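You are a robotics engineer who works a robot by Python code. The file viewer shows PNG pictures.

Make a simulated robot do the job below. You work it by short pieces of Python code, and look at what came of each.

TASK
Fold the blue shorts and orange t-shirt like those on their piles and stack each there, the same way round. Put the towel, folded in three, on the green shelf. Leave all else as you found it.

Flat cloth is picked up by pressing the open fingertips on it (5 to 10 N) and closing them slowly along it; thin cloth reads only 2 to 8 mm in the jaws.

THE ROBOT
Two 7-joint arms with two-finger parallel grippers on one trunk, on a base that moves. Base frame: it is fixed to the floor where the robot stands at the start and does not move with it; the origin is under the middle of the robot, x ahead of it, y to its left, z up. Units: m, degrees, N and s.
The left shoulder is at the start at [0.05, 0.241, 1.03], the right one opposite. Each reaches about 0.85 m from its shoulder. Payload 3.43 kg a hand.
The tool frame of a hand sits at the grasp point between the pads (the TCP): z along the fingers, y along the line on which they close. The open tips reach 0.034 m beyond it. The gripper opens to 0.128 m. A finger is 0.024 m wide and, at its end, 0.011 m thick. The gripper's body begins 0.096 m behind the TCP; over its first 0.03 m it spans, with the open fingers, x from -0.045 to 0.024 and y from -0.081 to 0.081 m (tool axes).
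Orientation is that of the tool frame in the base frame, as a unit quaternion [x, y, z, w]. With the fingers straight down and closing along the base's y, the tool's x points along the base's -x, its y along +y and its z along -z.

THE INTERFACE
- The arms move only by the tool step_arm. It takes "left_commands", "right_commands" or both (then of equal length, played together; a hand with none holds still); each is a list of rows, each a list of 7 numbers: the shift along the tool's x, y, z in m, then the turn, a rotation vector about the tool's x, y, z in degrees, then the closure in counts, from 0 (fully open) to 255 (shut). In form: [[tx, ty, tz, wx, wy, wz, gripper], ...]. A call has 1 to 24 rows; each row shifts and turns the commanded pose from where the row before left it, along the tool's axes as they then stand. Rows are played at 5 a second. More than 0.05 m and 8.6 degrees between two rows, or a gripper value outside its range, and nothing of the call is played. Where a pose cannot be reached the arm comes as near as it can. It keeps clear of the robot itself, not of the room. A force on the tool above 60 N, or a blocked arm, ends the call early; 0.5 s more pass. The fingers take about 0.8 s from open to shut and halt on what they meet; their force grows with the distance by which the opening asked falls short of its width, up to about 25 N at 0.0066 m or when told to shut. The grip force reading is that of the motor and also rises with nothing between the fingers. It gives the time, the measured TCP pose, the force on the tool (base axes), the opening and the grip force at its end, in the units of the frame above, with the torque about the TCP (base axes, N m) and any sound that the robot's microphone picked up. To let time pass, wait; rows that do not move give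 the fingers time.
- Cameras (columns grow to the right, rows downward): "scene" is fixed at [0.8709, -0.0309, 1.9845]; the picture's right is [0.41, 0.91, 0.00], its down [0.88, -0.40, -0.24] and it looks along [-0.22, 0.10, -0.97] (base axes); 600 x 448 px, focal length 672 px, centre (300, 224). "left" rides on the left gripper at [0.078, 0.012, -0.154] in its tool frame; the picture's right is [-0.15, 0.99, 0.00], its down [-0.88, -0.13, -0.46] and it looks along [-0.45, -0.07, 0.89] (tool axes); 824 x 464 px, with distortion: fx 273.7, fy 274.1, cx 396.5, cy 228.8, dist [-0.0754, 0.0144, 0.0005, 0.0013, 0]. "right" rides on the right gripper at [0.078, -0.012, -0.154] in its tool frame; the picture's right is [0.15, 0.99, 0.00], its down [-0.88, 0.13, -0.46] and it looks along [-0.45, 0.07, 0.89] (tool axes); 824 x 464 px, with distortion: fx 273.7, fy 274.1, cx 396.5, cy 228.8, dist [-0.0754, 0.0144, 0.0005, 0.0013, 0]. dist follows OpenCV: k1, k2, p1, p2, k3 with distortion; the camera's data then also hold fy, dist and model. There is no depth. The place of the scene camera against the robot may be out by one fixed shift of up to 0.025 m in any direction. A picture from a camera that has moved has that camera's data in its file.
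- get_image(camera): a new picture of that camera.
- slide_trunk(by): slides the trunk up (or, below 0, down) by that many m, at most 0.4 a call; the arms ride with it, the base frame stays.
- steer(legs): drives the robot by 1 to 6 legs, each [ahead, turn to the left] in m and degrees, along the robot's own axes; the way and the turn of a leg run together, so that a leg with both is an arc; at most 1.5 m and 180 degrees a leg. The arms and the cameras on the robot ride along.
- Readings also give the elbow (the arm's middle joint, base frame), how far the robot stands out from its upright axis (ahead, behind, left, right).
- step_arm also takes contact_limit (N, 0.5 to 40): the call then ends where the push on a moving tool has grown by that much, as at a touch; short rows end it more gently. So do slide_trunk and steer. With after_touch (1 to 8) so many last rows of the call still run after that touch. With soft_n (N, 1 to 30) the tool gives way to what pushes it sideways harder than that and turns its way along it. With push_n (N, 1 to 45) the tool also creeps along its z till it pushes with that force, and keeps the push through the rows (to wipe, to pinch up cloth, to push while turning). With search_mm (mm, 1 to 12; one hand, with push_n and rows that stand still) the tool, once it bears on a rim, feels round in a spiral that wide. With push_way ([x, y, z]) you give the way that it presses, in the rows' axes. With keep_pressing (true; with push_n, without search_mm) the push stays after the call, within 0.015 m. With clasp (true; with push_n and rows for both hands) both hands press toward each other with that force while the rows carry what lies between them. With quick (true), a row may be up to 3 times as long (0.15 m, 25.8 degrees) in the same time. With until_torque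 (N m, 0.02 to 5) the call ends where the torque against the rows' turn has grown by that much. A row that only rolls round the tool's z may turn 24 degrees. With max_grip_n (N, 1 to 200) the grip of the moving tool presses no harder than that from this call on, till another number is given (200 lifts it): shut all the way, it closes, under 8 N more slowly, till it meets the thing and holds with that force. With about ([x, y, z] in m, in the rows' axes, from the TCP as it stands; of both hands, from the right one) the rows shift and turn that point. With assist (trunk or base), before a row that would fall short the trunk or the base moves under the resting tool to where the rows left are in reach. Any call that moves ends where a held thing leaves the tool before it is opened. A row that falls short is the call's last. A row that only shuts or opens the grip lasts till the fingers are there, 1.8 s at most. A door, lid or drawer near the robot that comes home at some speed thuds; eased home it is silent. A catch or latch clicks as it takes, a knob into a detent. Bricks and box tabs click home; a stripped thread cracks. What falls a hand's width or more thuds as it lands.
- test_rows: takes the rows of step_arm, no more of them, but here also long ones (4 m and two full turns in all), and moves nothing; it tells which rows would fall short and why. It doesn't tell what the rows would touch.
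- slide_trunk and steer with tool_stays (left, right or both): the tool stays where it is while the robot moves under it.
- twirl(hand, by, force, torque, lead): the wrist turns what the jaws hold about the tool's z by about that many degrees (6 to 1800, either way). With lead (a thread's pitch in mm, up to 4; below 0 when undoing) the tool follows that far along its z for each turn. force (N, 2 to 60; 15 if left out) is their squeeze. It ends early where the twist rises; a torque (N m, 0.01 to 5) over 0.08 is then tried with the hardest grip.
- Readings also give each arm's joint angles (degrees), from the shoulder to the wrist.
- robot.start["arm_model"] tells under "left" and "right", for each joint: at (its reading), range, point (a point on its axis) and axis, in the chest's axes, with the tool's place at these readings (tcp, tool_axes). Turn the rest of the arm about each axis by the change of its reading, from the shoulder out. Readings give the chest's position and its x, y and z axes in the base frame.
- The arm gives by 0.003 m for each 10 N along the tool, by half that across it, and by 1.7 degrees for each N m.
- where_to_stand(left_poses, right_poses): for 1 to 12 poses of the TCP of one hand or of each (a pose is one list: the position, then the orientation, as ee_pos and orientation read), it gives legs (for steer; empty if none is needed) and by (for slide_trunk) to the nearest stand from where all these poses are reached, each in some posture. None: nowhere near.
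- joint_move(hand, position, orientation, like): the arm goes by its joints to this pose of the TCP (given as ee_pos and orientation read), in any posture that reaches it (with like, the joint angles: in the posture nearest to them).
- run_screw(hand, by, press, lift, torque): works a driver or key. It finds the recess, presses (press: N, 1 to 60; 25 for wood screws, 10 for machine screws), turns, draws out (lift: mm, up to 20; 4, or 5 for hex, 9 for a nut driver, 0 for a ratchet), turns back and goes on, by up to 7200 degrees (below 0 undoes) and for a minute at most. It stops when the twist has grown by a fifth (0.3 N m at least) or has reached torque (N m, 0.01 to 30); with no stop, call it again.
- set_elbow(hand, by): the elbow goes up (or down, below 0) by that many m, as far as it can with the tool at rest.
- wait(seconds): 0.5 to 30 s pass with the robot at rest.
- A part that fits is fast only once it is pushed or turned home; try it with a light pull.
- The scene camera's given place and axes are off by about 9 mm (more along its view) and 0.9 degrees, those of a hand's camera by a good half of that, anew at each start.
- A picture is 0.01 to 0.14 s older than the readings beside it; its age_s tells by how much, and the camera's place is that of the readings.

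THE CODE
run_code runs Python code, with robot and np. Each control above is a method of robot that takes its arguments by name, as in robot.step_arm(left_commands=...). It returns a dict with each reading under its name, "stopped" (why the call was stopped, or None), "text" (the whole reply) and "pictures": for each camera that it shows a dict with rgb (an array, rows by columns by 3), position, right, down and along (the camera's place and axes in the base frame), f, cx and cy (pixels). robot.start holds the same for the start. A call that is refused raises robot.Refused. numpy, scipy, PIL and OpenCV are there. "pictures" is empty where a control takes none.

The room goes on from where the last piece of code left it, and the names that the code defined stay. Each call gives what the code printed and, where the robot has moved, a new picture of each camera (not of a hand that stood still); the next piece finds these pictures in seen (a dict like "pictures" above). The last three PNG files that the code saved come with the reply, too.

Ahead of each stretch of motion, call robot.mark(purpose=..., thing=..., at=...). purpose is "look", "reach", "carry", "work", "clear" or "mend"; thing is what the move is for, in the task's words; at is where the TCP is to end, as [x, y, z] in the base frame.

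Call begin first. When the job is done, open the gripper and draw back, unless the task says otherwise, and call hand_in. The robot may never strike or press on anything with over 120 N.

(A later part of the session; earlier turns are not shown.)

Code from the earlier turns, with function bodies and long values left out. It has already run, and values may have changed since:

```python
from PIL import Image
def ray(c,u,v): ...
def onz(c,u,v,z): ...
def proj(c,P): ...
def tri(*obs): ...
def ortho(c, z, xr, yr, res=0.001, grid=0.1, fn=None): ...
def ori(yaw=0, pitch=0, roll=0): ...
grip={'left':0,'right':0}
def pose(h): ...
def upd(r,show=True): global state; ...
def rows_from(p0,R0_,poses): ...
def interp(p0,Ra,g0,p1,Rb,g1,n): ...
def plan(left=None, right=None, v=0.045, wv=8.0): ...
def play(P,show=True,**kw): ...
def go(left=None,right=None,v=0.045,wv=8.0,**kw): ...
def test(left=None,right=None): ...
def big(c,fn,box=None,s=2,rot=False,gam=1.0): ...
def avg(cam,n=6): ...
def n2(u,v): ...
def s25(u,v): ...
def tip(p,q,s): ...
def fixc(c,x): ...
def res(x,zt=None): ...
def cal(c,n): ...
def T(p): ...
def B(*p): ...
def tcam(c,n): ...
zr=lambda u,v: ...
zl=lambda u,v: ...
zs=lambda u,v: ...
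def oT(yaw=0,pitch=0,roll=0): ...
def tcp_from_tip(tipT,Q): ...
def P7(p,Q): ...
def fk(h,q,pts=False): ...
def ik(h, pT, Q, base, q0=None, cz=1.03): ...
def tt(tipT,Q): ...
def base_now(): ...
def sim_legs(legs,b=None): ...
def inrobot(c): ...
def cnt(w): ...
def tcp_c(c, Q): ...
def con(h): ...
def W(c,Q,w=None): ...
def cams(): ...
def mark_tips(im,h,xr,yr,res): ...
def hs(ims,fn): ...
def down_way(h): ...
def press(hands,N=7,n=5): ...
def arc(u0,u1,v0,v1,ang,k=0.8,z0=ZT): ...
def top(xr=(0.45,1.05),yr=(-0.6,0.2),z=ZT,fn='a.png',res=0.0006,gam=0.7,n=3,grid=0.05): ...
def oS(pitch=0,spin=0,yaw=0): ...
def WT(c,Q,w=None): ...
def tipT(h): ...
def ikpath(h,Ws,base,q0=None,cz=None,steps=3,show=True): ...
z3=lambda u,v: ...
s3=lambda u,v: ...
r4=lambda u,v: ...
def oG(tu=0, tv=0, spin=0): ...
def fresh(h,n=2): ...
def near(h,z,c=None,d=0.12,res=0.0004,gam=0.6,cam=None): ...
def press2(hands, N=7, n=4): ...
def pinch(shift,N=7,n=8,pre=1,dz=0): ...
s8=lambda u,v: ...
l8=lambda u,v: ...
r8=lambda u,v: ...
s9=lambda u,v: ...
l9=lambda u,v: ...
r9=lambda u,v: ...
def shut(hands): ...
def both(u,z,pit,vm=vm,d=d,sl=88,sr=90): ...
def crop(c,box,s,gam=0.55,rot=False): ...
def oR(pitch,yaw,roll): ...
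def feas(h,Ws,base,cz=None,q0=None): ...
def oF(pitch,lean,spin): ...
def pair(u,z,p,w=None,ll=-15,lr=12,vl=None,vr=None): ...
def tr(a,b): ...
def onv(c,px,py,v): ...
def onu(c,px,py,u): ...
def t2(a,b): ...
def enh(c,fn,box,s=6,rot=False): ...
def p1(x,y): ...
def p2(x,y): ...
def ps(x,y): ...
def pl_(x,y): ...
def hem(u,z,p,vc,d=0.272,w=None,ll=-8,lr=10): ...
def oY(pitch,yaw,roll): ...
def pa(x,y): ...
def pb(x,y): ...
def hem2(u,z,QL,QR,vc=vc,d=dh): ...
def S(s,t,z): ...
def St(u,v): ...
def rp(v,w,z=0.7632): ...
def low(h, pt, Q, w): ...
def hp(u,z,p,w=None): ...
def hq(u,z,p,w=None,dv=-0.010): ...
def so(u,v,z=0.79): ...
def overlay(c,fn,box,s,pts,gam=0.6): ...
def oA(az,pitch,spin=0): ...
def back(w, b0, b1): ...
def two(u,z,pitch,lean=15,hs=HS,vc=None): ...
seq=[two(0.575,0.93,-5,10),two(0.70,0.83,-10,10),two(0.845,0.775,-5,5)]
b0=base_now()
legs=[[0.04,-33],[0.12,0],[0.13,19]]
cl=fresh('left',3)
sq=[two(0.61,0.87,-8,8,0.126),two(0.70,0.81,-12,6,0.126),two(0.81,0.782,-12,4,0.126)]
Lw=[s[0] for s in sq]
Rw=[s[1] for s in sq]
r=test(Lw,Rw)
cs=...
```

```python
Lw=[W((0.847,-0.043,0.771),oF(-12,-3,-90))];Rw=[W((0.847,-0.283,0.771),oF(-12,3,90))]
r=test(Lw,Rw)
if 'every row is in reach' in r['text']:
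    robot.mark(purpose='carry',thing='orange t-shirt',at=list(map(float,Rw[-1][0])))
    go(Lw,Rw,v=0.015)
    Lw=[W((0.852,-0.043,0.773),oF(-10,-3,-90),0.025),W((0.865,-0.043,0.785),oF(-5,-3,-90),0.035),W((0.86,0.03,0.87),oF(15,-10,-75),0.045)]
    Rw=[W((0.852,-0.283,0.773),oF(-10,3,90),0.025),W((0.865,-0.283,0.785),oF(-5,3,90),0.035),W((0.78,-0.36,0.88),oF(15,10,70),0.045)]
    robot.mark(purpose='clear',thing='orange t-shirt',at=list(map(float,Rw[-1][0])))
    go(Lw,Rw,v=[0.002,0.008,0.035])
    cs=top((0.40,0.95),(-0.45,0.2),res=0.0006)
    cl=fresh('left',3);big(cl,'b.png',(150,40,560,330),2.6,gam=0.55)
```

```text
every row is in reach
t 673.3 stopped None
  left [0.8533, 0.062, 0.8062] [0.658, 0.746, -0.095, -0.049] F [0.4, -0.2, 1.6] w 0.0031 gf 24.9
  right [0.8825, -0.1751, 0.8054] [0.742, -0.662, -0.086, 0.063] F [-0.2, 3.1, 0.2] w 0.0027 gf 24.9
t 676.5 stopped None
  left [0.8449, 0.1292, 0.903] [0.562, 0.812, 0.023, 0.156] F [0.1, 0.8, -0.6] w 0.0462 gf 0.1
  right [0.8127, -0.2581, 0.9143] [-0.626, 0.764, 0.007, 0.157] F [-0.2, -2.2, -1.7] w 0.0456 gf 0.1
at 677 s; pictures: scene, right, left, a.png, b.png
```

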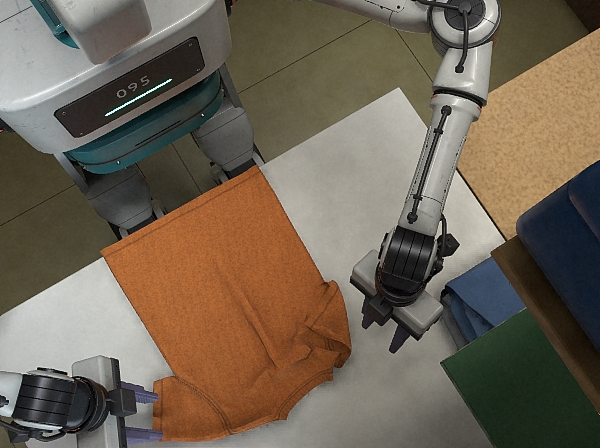

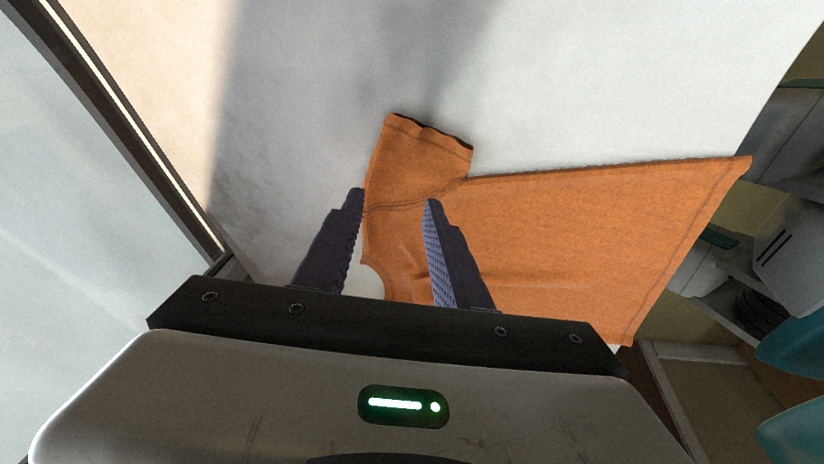

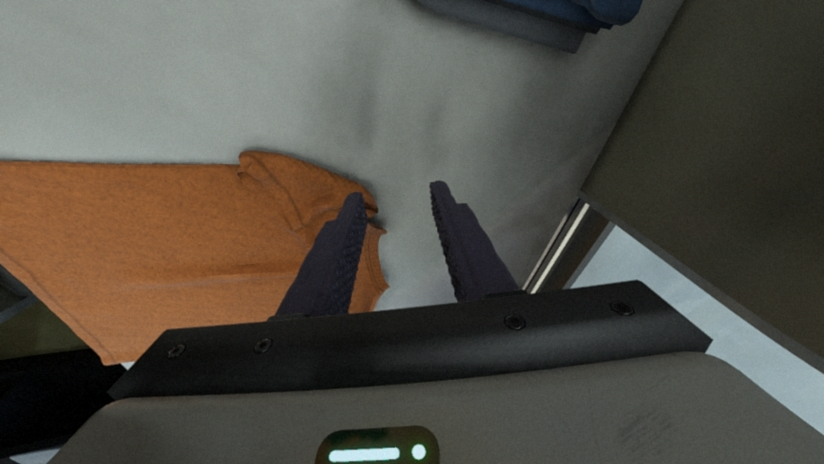

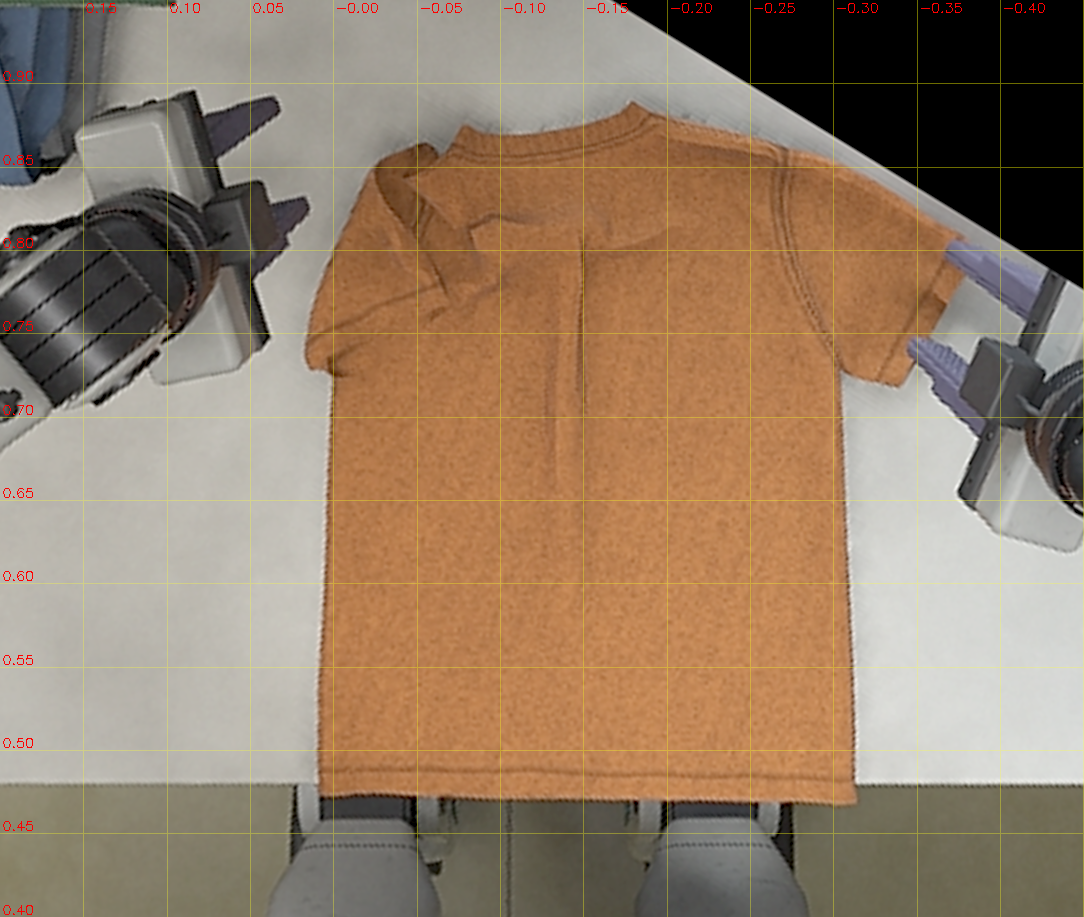

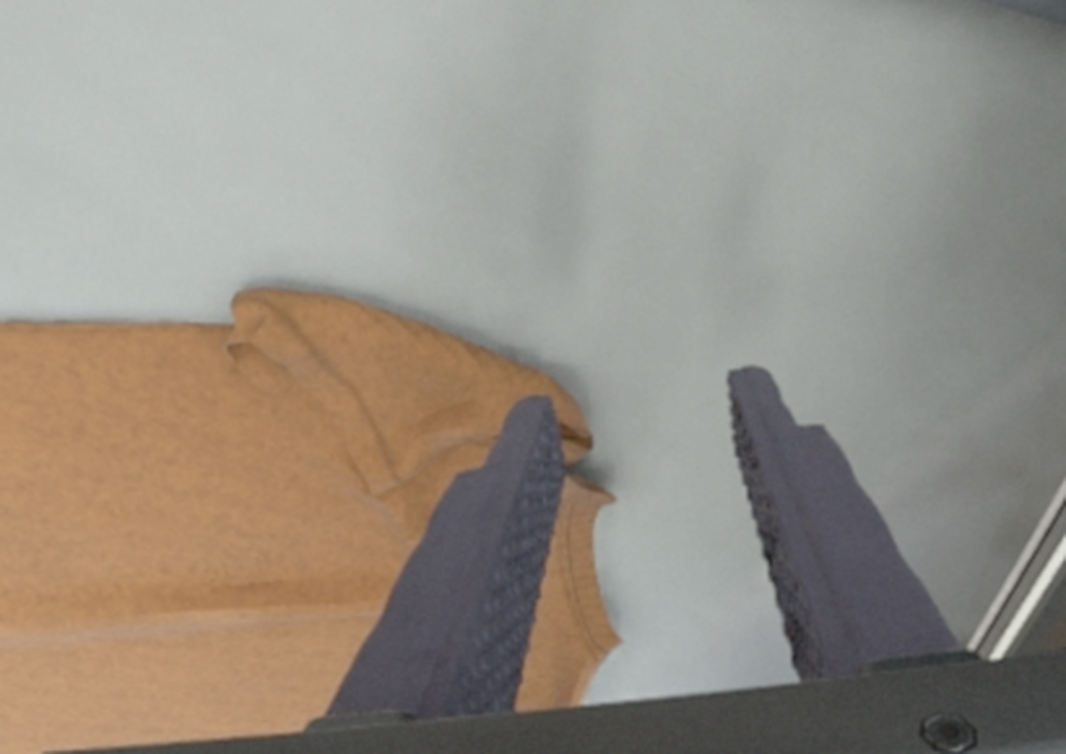

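```python
cs=tcam(avg('scene',6),'scene')
im=ortho(cs,0.772,(0.69,0.90),(-0.16,0.05),res=0.00022,grid=0.025);Image.fromarray((255*(im/255.)**0.7).astype(np.uint8)).save('a.png')
enh(cs,'b.png',(270,270,370,395),8)
enh(cl,'c.png',(220,130,410,300),5)
```

```text
at 677 s; pictures: a.png, b.png, c.png
```

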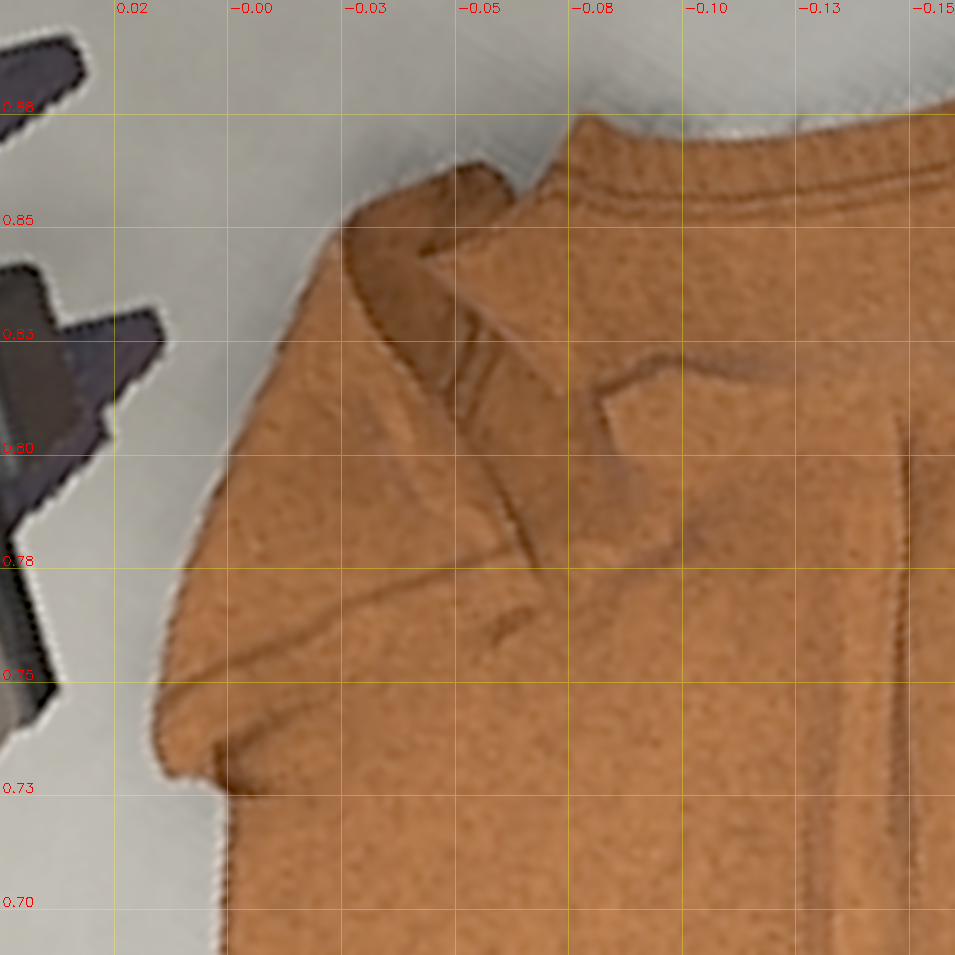

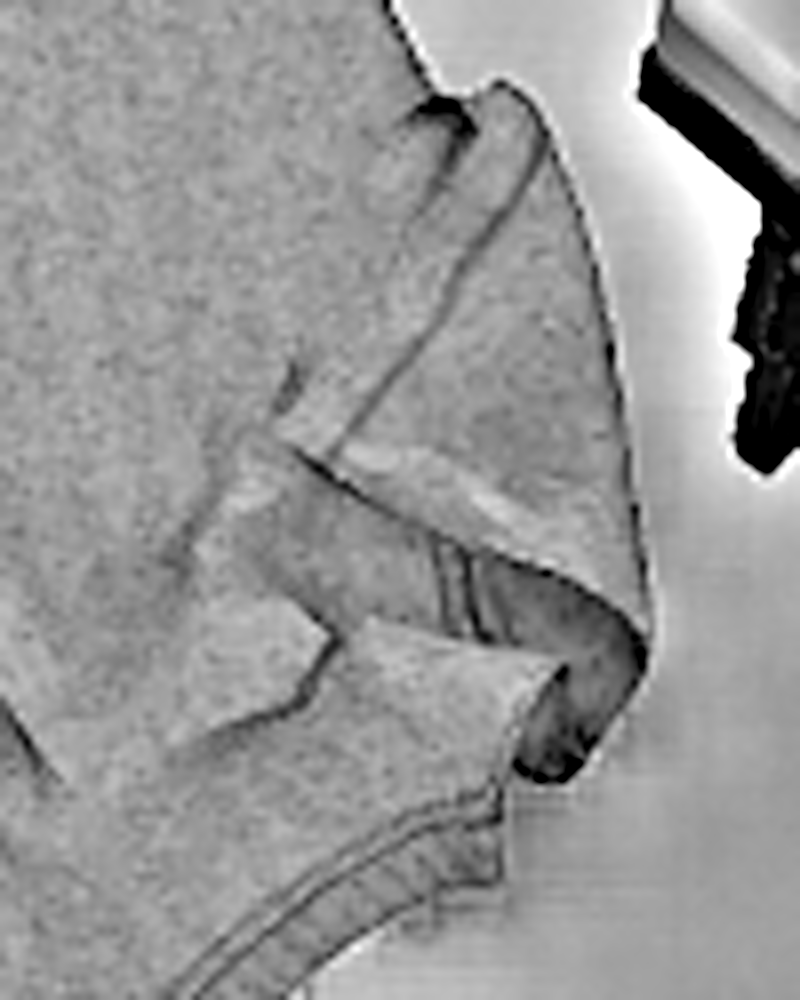

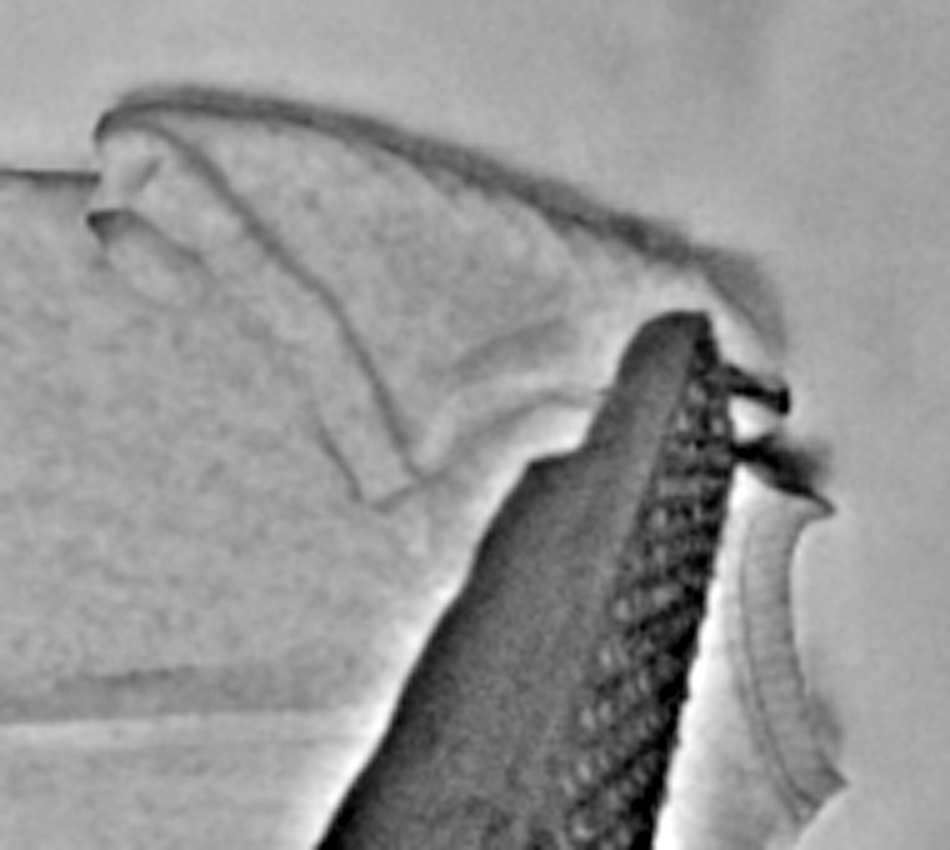

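```python
def e2(box,s,x,y): return (box[0]+x/s-0.5,box[1]+y/s-0.5)
bs=(270,270,370,395);bl=(220,130,410,300)
for n,a,b_ in [('tip',(270,435),(378,512)),('hemline/top',(328,462),(420,475)),('neck L',(500,880),(832,512)),('cuff outer',(505,82),(97,130)),('armpit',(430,100),(88,218)),('stitch outer',(548,145),(150,128))]:
    print(n,tri((cs,*e2(bs,8,*a)),(cl,*e2(bl,5,*b_))))
print(tri((cs,*proj(cs,np.array([[0.472,0.009,0.765]]))[0]),(cs,300,224)) if 0 else '')
```

```text
tip (array([ 0.7729, -0.0714,  0.7771]), [0.0036, 0.0036])
hemline/top (array([ 0.7834, -0.0635,  0.775 ]), [0.0029, 0.0029])
neck L (array([ 0.8773, -0.0778,  0.7805]), [0.0031, 0.0031])
cuff outer (array([0.7314, 0.014 , 0.7649]), [0.0022, 0.0022])
armpit (array([ 0.7267, -0.0027,  0.7675]), [0.0024, 0.0024])
stitch outer (array([0.7453, 0.0152, 0.769 ]), [0.0013, 0.0013])
at 677 s; pictures: none, as the robot has not moved
```

```python
Ql=oG(0,0,-65);Qr=oG(5,15,90)
Lw=[WT((0.785,-0.03,0.82),Ql,0.04),WT((0.778,-0.04,0.770),Ql,0.04)]
Rw=[W((0.805,-0.235,0.82),Qr,0.035),W((0.81,-0.225,0.770),Qr,0.035)]
r=test(Lw,Rw)
if 'every row is in reach' in r['text']:
    robot.mark(purpose='mend',thing='orange t-shirt',at=list(map(float,Lw[-1][0])))
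    go(Lw,Rw,v=[0.035,0.02])
    go([WT((0.7785,-0.04,0.7695),Ql,0.0)],None,v=0.0002) if 0 else None
    p,Q=pose('left');n=6
    r=upd(robot.step_arm(left_commands=[[0,0.0002*(-1)**i,0,0,0,0,int(round(grip['left']+(255-grip['left'])*(i+1)/n))] for i in range(n)]+[[0,0,0,0,0,0,255]]));grip['left']=255
    press2(['right'],N=4,n=3)
    cl=fresh('left',2);big(cl,'b.png',(230,60,560,330),3,gam=0.55)
    print(con('left'),con('right'))
```

```text
every row is in reach
t 679.1 stopped None
  left [0.776, 0.0555, 0.8052] [0.485, 0.875, 0.0, 0.0] F [-1.2, 2.1, -1.8] w 0.0405 gf 0.0
  right [0.8276, -0.1222, 0.8058] [0.74, -0.658, -0.068, -0.12] F [0.9, -2.3, 0.8] w 0.0357 gf 0.1
t 683.1 stopped None
  left [0.7763, 0.0557, 0.8049] [0.485, 0.875, -0.001, 0.0] F [-1.0, 2.2, -2.1] w 0.0017 gf 24.8
  right [0.8276, -0.1222, 0.8057] [0.74, -0.658, -0.068, -0.12] F [0.8, -2.3, 0.6] w 0.0357 gf 0.1
t 684.0 stopped None
  left [0.7763, 0.0557, 0.8049] [0.485, 0.875, -0.001, 0.0] F [-0.9, 2.2, -2.1] w 0.0017 gf 24.5
  right [0.8275, -0.1222, 0.8024] [0.74, -0.658, -0.069, -0.119] F [-0.2, -0.8, -0.1] w 0.0357 gf 0.1
[array([ 0.8092, -0.2139,  0.7697])]
[ 0.7772 -0.0399  0.7709] [ 0.8093 -0.2255  0.7666]
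at 684 s; pictures: scene, right, left, b.png
```

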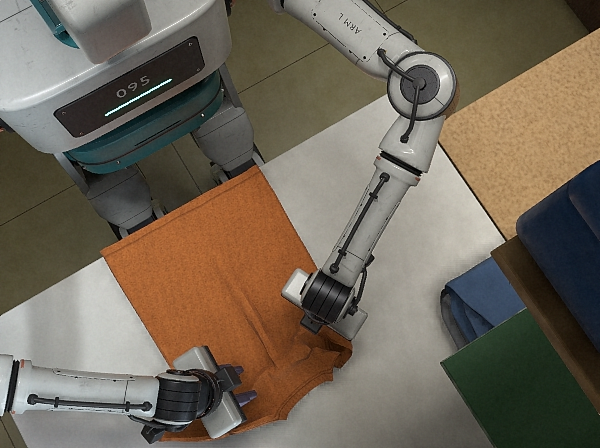

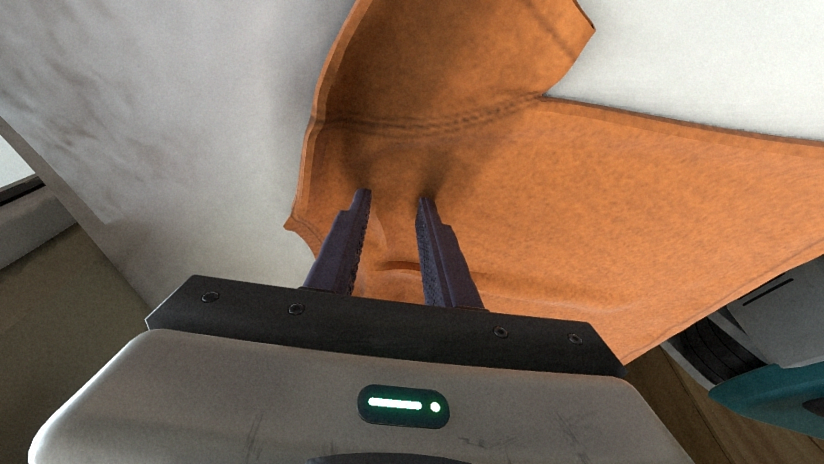

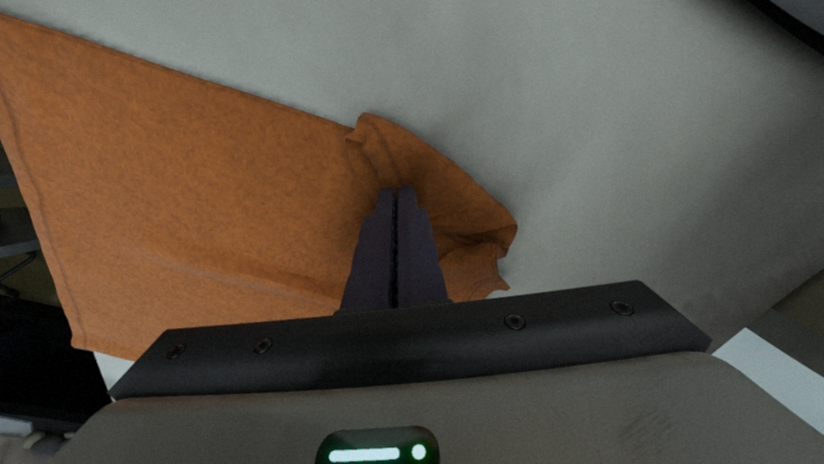

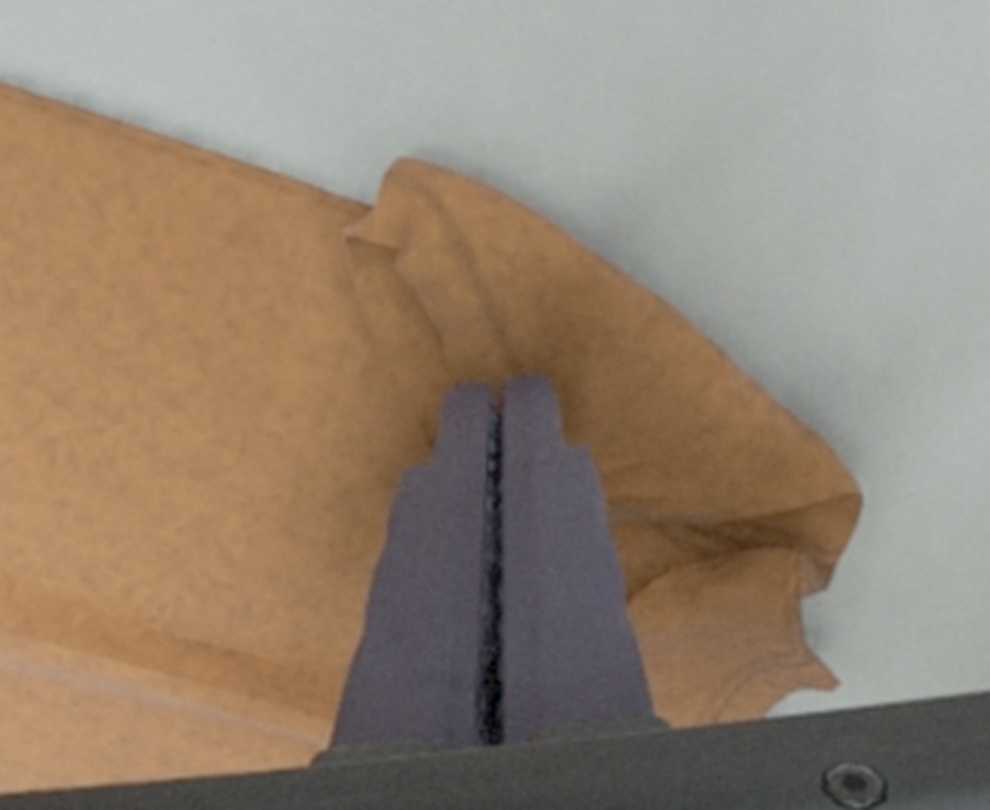

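```python
Lw=[WT((0.782,-0.028,0.805),oG(0,0,-45)),WT((0.788,0.0,0.815),oG(0,0,-15))]
robot.mark(purpose='mend',thing='orange t-shirt',at=list(map(float,Lw[-1][0])))
go(Lw,None,v=0.02)
cs=tcam(avg('scene',3),'scene');big(cs,'a.png',(240,240,400,410),5,gam=0.7)
cl=fresh('left',2);big(cl,'b.png',(230,60,560,330),3,gam=0.55)
cr=fresh('right',2)
```

```text
t 685.9 stopped None
  left [0.7824, 0.0964, 0.8492] [0.071, 0.998, -0.001, -0.001] F [0.8, 0.9, -1.3] w 0.0014 gf 25.1
  right [0.8275, -0.1222, 0.8025] [0.74, -0.658, -0.069, -0.119] F [0.0, 0.5, -0.5] w 0.0357 gf 0.0
at 686 s; pictures: scene, left, a.png, b.png
```

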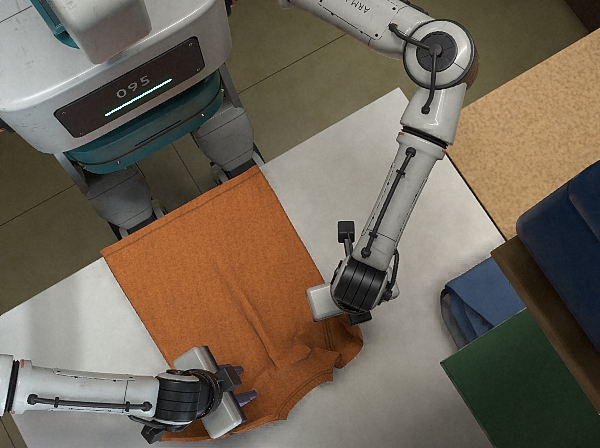

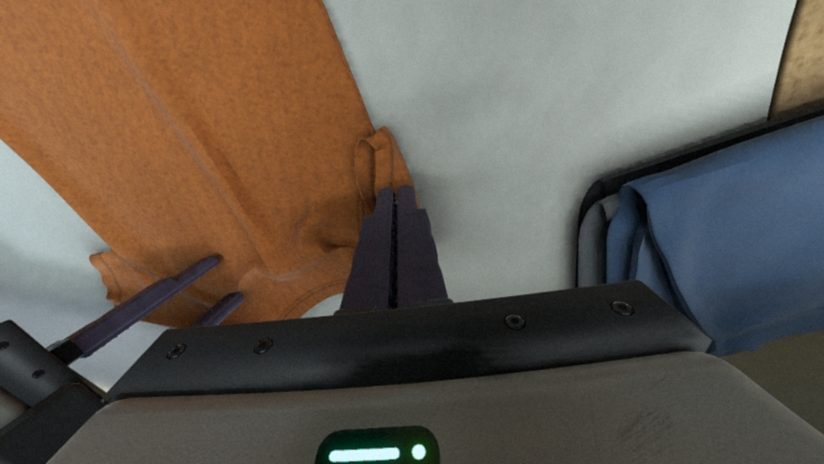

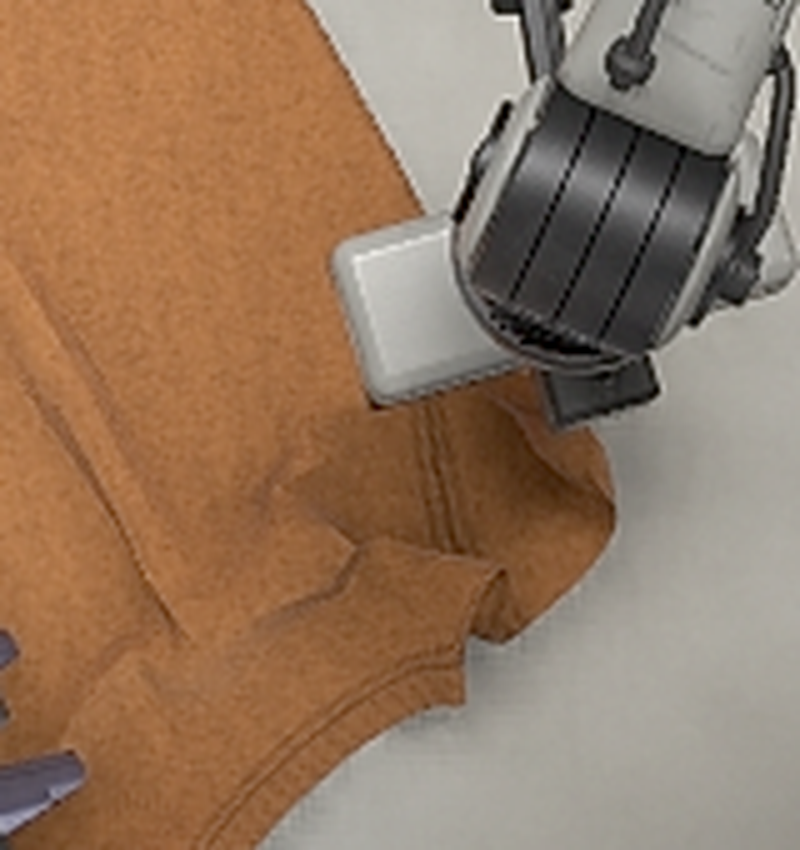

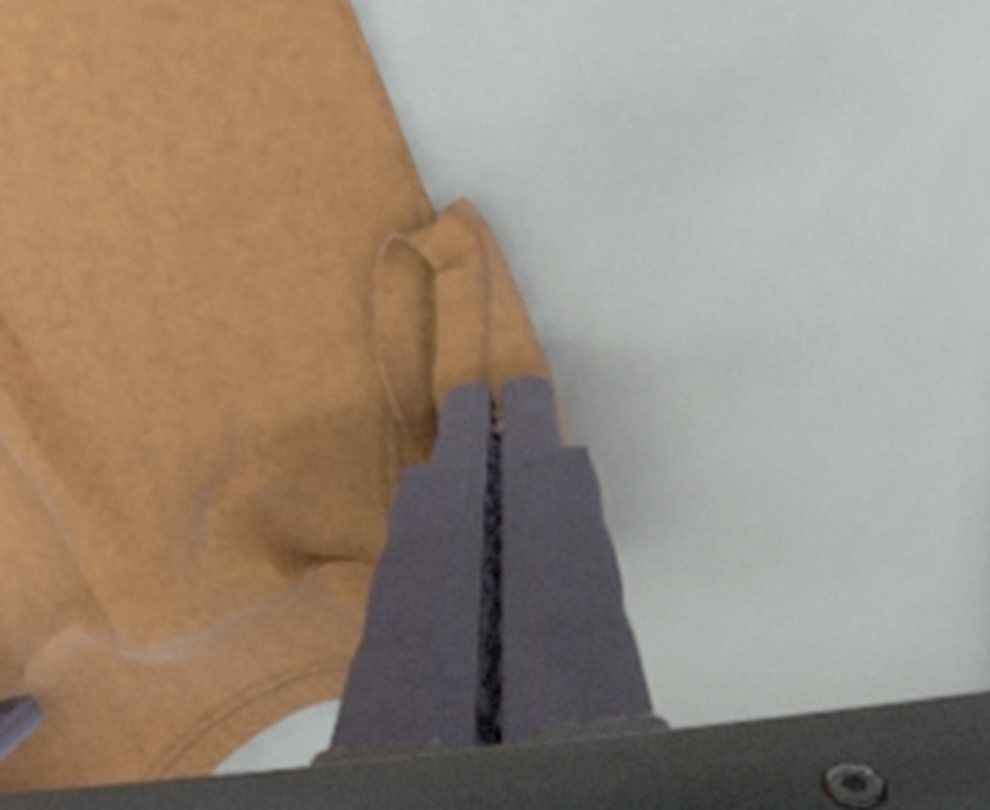

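```python
Lw=[WT((0.79,0.035,0.81),oG(0,0,5)),WT((0.787,0.062,0.797),oG(0,0,20))]
Rw=[W((0.81,-0.231,0.7645),Qr),W((0.81,-0.241,0.7645),Qr)]
robot.mark(purpose='mend',thing='orange t-shirt',at=list(map(float,Lw[-1][0])))
go(Lw,Rw,v=0.01)
cs=top((0.42,0.95),(-0.42,0.15),res=0.00055)
cl=fresh('left',2);big(cl,'b.png',(130,30,560,330),2.5,gam=0.55)
```

```text
t 688.4 stopped stopped in row 8 (left hand): the held thing left the tool; the commanded pose is now the measured one
  left [0.7726, 0.1579, 0.831] [-0.237, 0.972, 0.001, 0.003] F [1.2, 0.9, -1.2] w 0.0 gf 19.9
  right [0.8299, -0.1374, 0.8002] [0.743, -0.655, -0.069, -0.119] F [-0.5, -0.7, 1.8] w 0.0357 gf 0.1
at 689 s; pictures: scene, right, left, a.png, b.png
```

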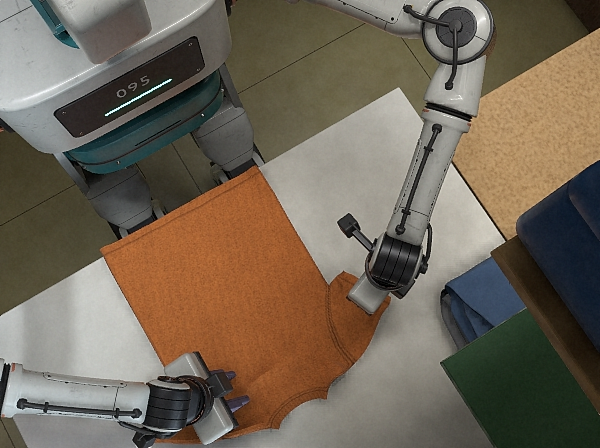

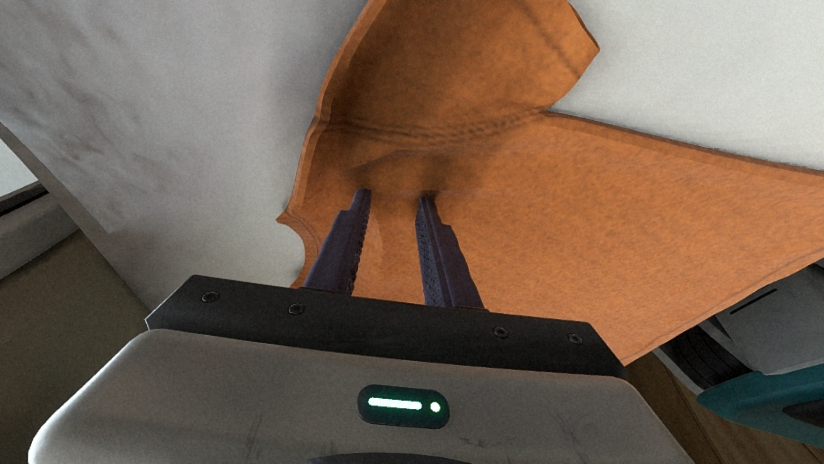

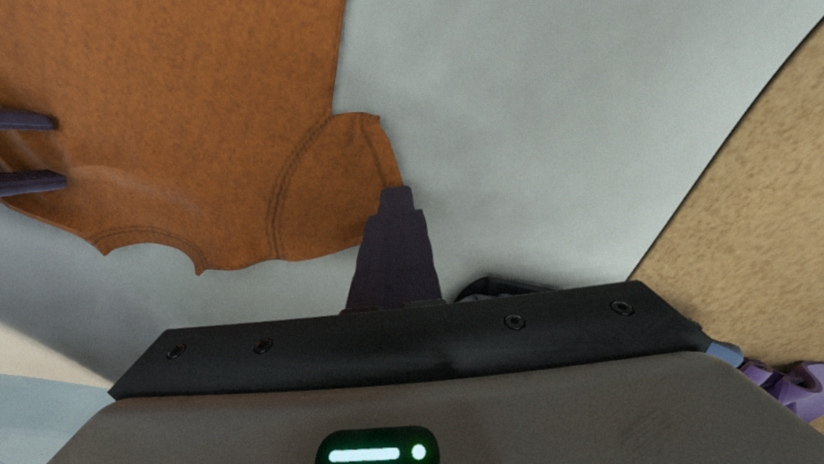

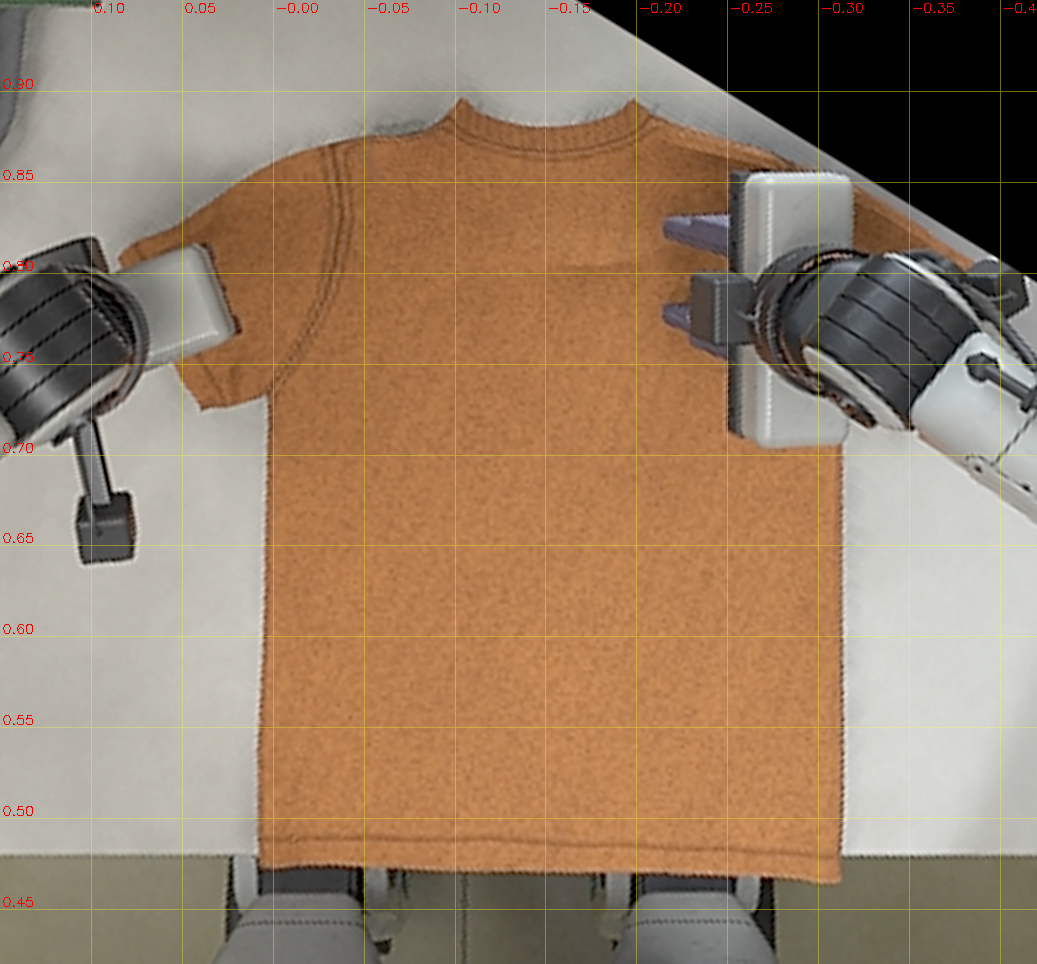

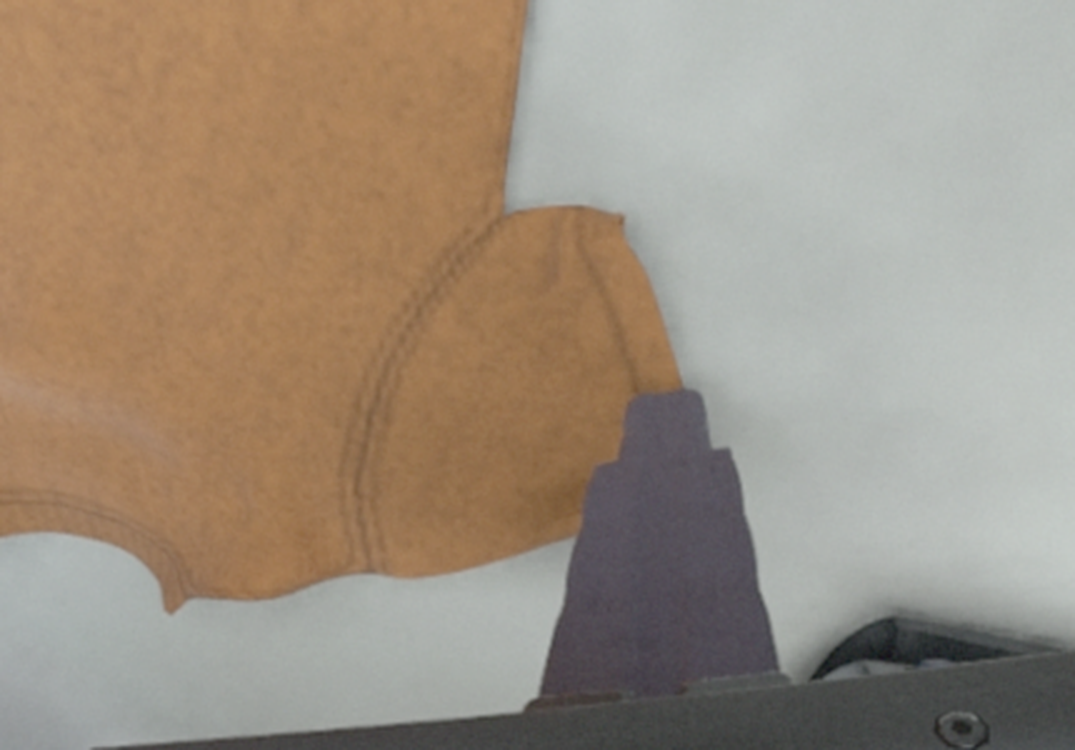

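```python
VC=-0.152
Ql=oG(0,0,28);Qr2=oG(0,0,180)
Lw=[WT((0.78,0.06,0.803),oG(0,0,22),0.01),WT((0.77,0.057,0.803),Ql,0.03),WT((0.762,0.054,0.795),Ql,0.045),WT((0.7605,0.053,0.769),Ql,0.045)]
Rw=[W((0.805,-0.24,0.80),oG(5,15,95),0.04),WT((0.65,-0.12,0.84),oG(0,8,140),0.045),WT((0.505,0.0,0.805),Qr2,0.045),WT((0.498,0.0055,0.769),Qr2,0.045)]
ikpath('right',Rw,base_now())
r=test(Lw,Rw)
if 'every row is in reach' in r['text']:
    robot.mark(purpose='reach',thing='orange t-shirt',at=list(map(float,Rw[-1][0])))
    go(Lw,Rw,v=[0.025,0.045,0.04,0.02])
    cl=fresh('left',2);cr=fresh('right',2)
    big(cl,'a.png',(200,60,600,330),2.5,gam=0.55);big(cr,'b.png',(200,60,600,330),2.5,gam=0.55)
    print(tipT('left'),tipT('right'))
```

```text
right [ 0.801 -0.237  0.836] [ 100.   32. -117.   89.  106.  -54.  -45.] 0.0 0.0 [ 0.6  -0.51  1.17] [ 0.78 -0.3   1.06]
right [ 0.65  -0.125  0.874] [ 108.   18. -113.  110.  102.  -61.  -53.] 0.0 0.0 [ 0.62 -0.44  1.21] [ 0.65 -0.16  1.11]
right [0.505 0.    0.839] [ 105.  -16. -108.  104.   99.  -66.  -63.] 0.0 0.0 [ 0.61 -0.25  1.2 ] [ 0.5  -0.    1.08]
right [0.498 0.006 0.803] [ 101.  -20. -112.  102.   95.  -63.  -61.] 0.0 0.0 [ 0.61 -0.24  1.17] [0.5  0.01 1.04]
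every row is in reach
t 692.5 stopped None
  left [0.7487, 0.146, 0.8031] [-0.301, 0.954, 0.001, -0.001] F [-0.5, 1.6, -0.6] w 0.0459 gf 0.0
  right [0.4933, 0.066, 0.8032] [0.998, 0.063, 0.001, 0.001] F [0.4, -0.7, -0.6] w 0.0435 gf 0.0
[0.7609 0.0532 0.7691] [0.4977 0.005  0.7692]
at 692 s; pictures: scene, right, left, a.png, b.png
```

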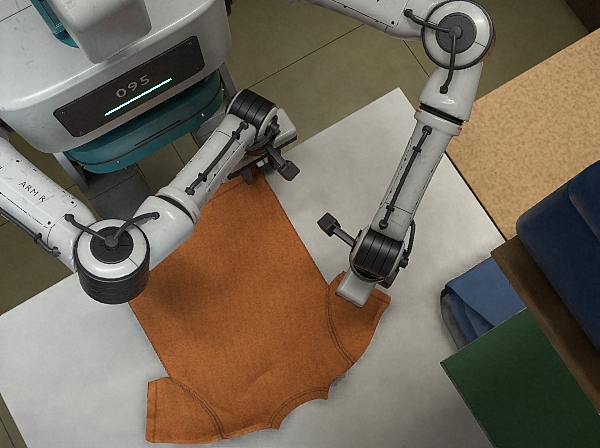

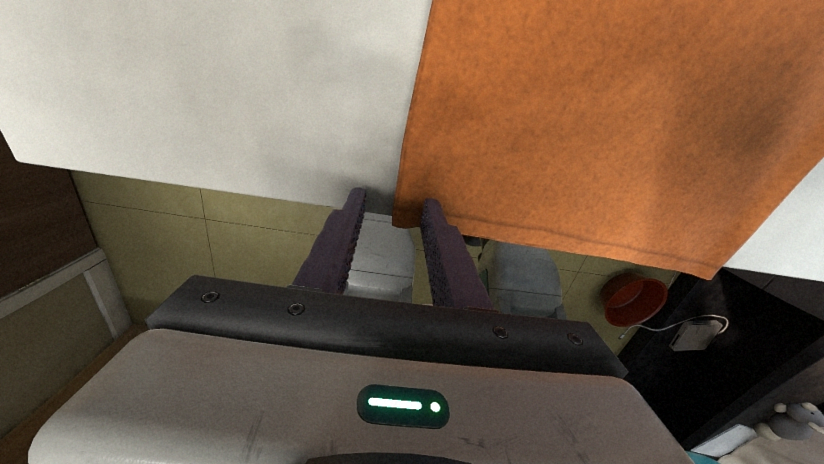

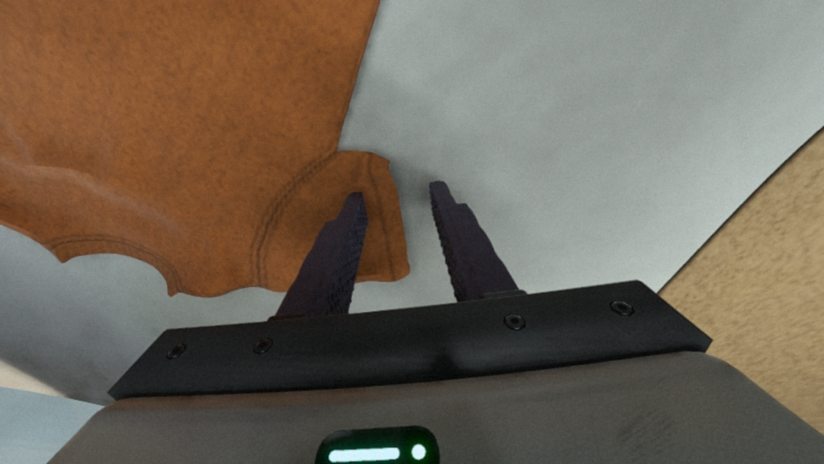

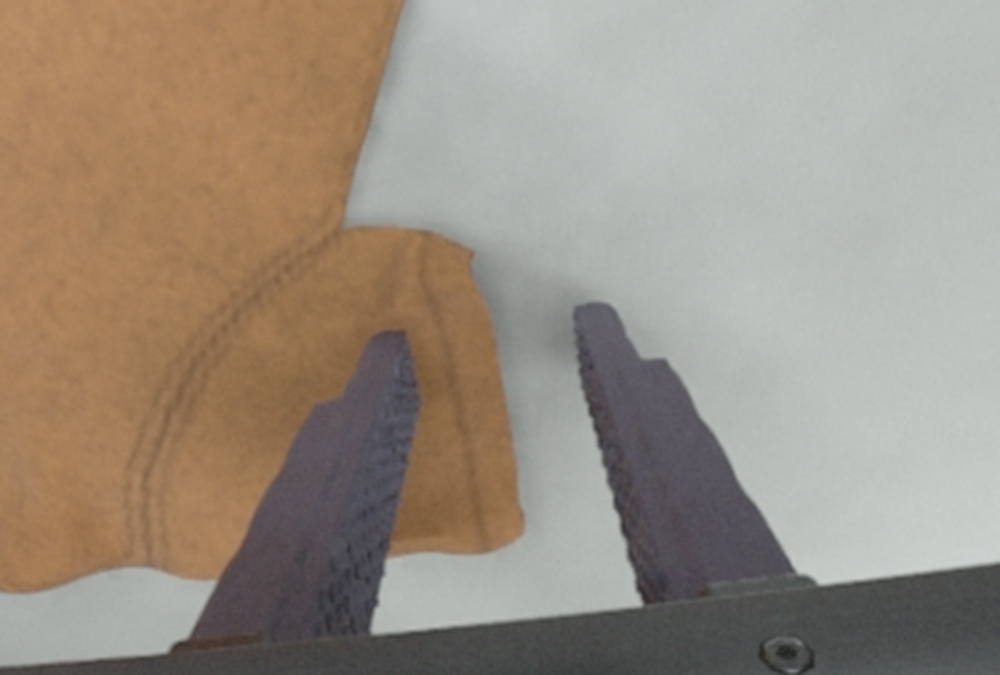

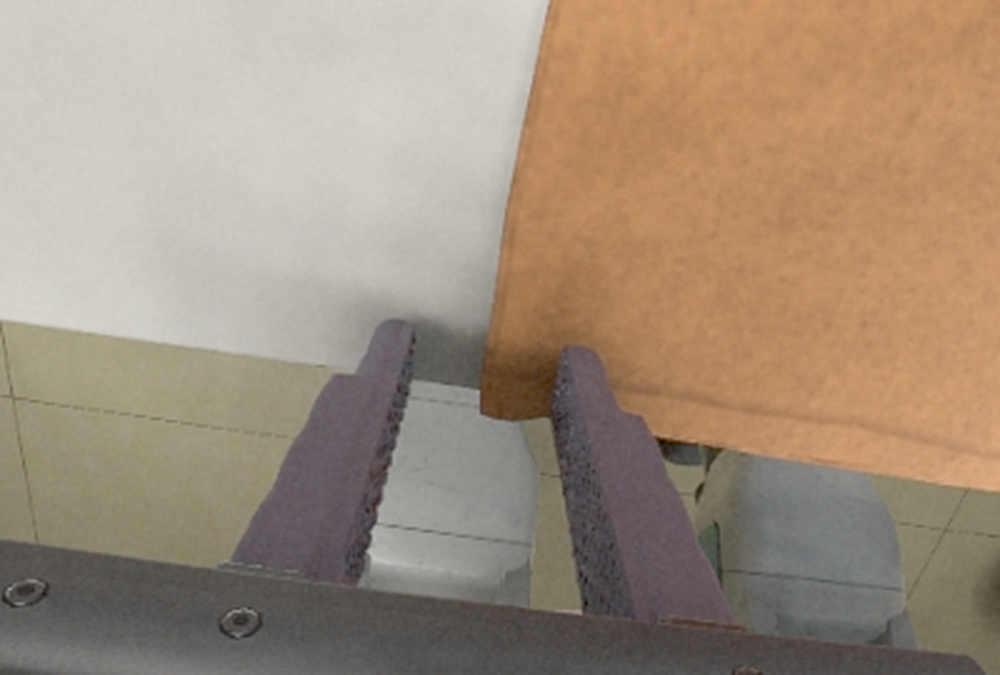

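```python
robot.mark(purpose='reach',thing='orange t-shirt',at=list(map(float,pose('left')[0])))
pinch({'left':-0.020,'right':0.019},N=5,n=7,pre=3)
cl=fresh('left',2);cr=fresh('right',2)
big(cl,'a.png',(200,60,600,330),2.5,gam=0.55);big(cr,'b.png',(200,60,600,330),2.5,gam=0.55)
Lw=[WT((0.772,0.012,0.815),oG(0,0,18)),WT((0.772,-0.05,0.85),oG(0,0,0)),WT((0.772,-0.115,0.825),oG(5,4,-18)),WT((0.772,-0.15,0.79),oG(8,8,-26))]
Rw=[WT((0.498,-0.028,0.79),oG(0,0,180)),WT((0.498,-0.058,0.808),oG(0,8,180)),WT((0.498,-0.088,0.797),oG(0,18,180)),WT((0.498,-0.104,0.78),oG(0,25,180))]
r=test(Lw,Rw)
```

```text
t 695.0 stopped None
  left [0.7604, 0.1297, 0.7961] [-0.302, 0.953, 0.002, -0.001] F [-1.3, 1.9, 5.4] w 0.0031 gf 25.2
  right [0.4947, 0.0486, 0.7963] [0.998, 0.063, 0.002, -0.002] F [-1.3, 2.4, 6.1] w 0.0027 gf 24.2
[array([0.7705, 0.0356, 0.7621]), array([ 0.4971, -0.0123,  0.7623])]
every row is in reach
at 695 s; pictures: scene, right, left, a.png, b.png
```

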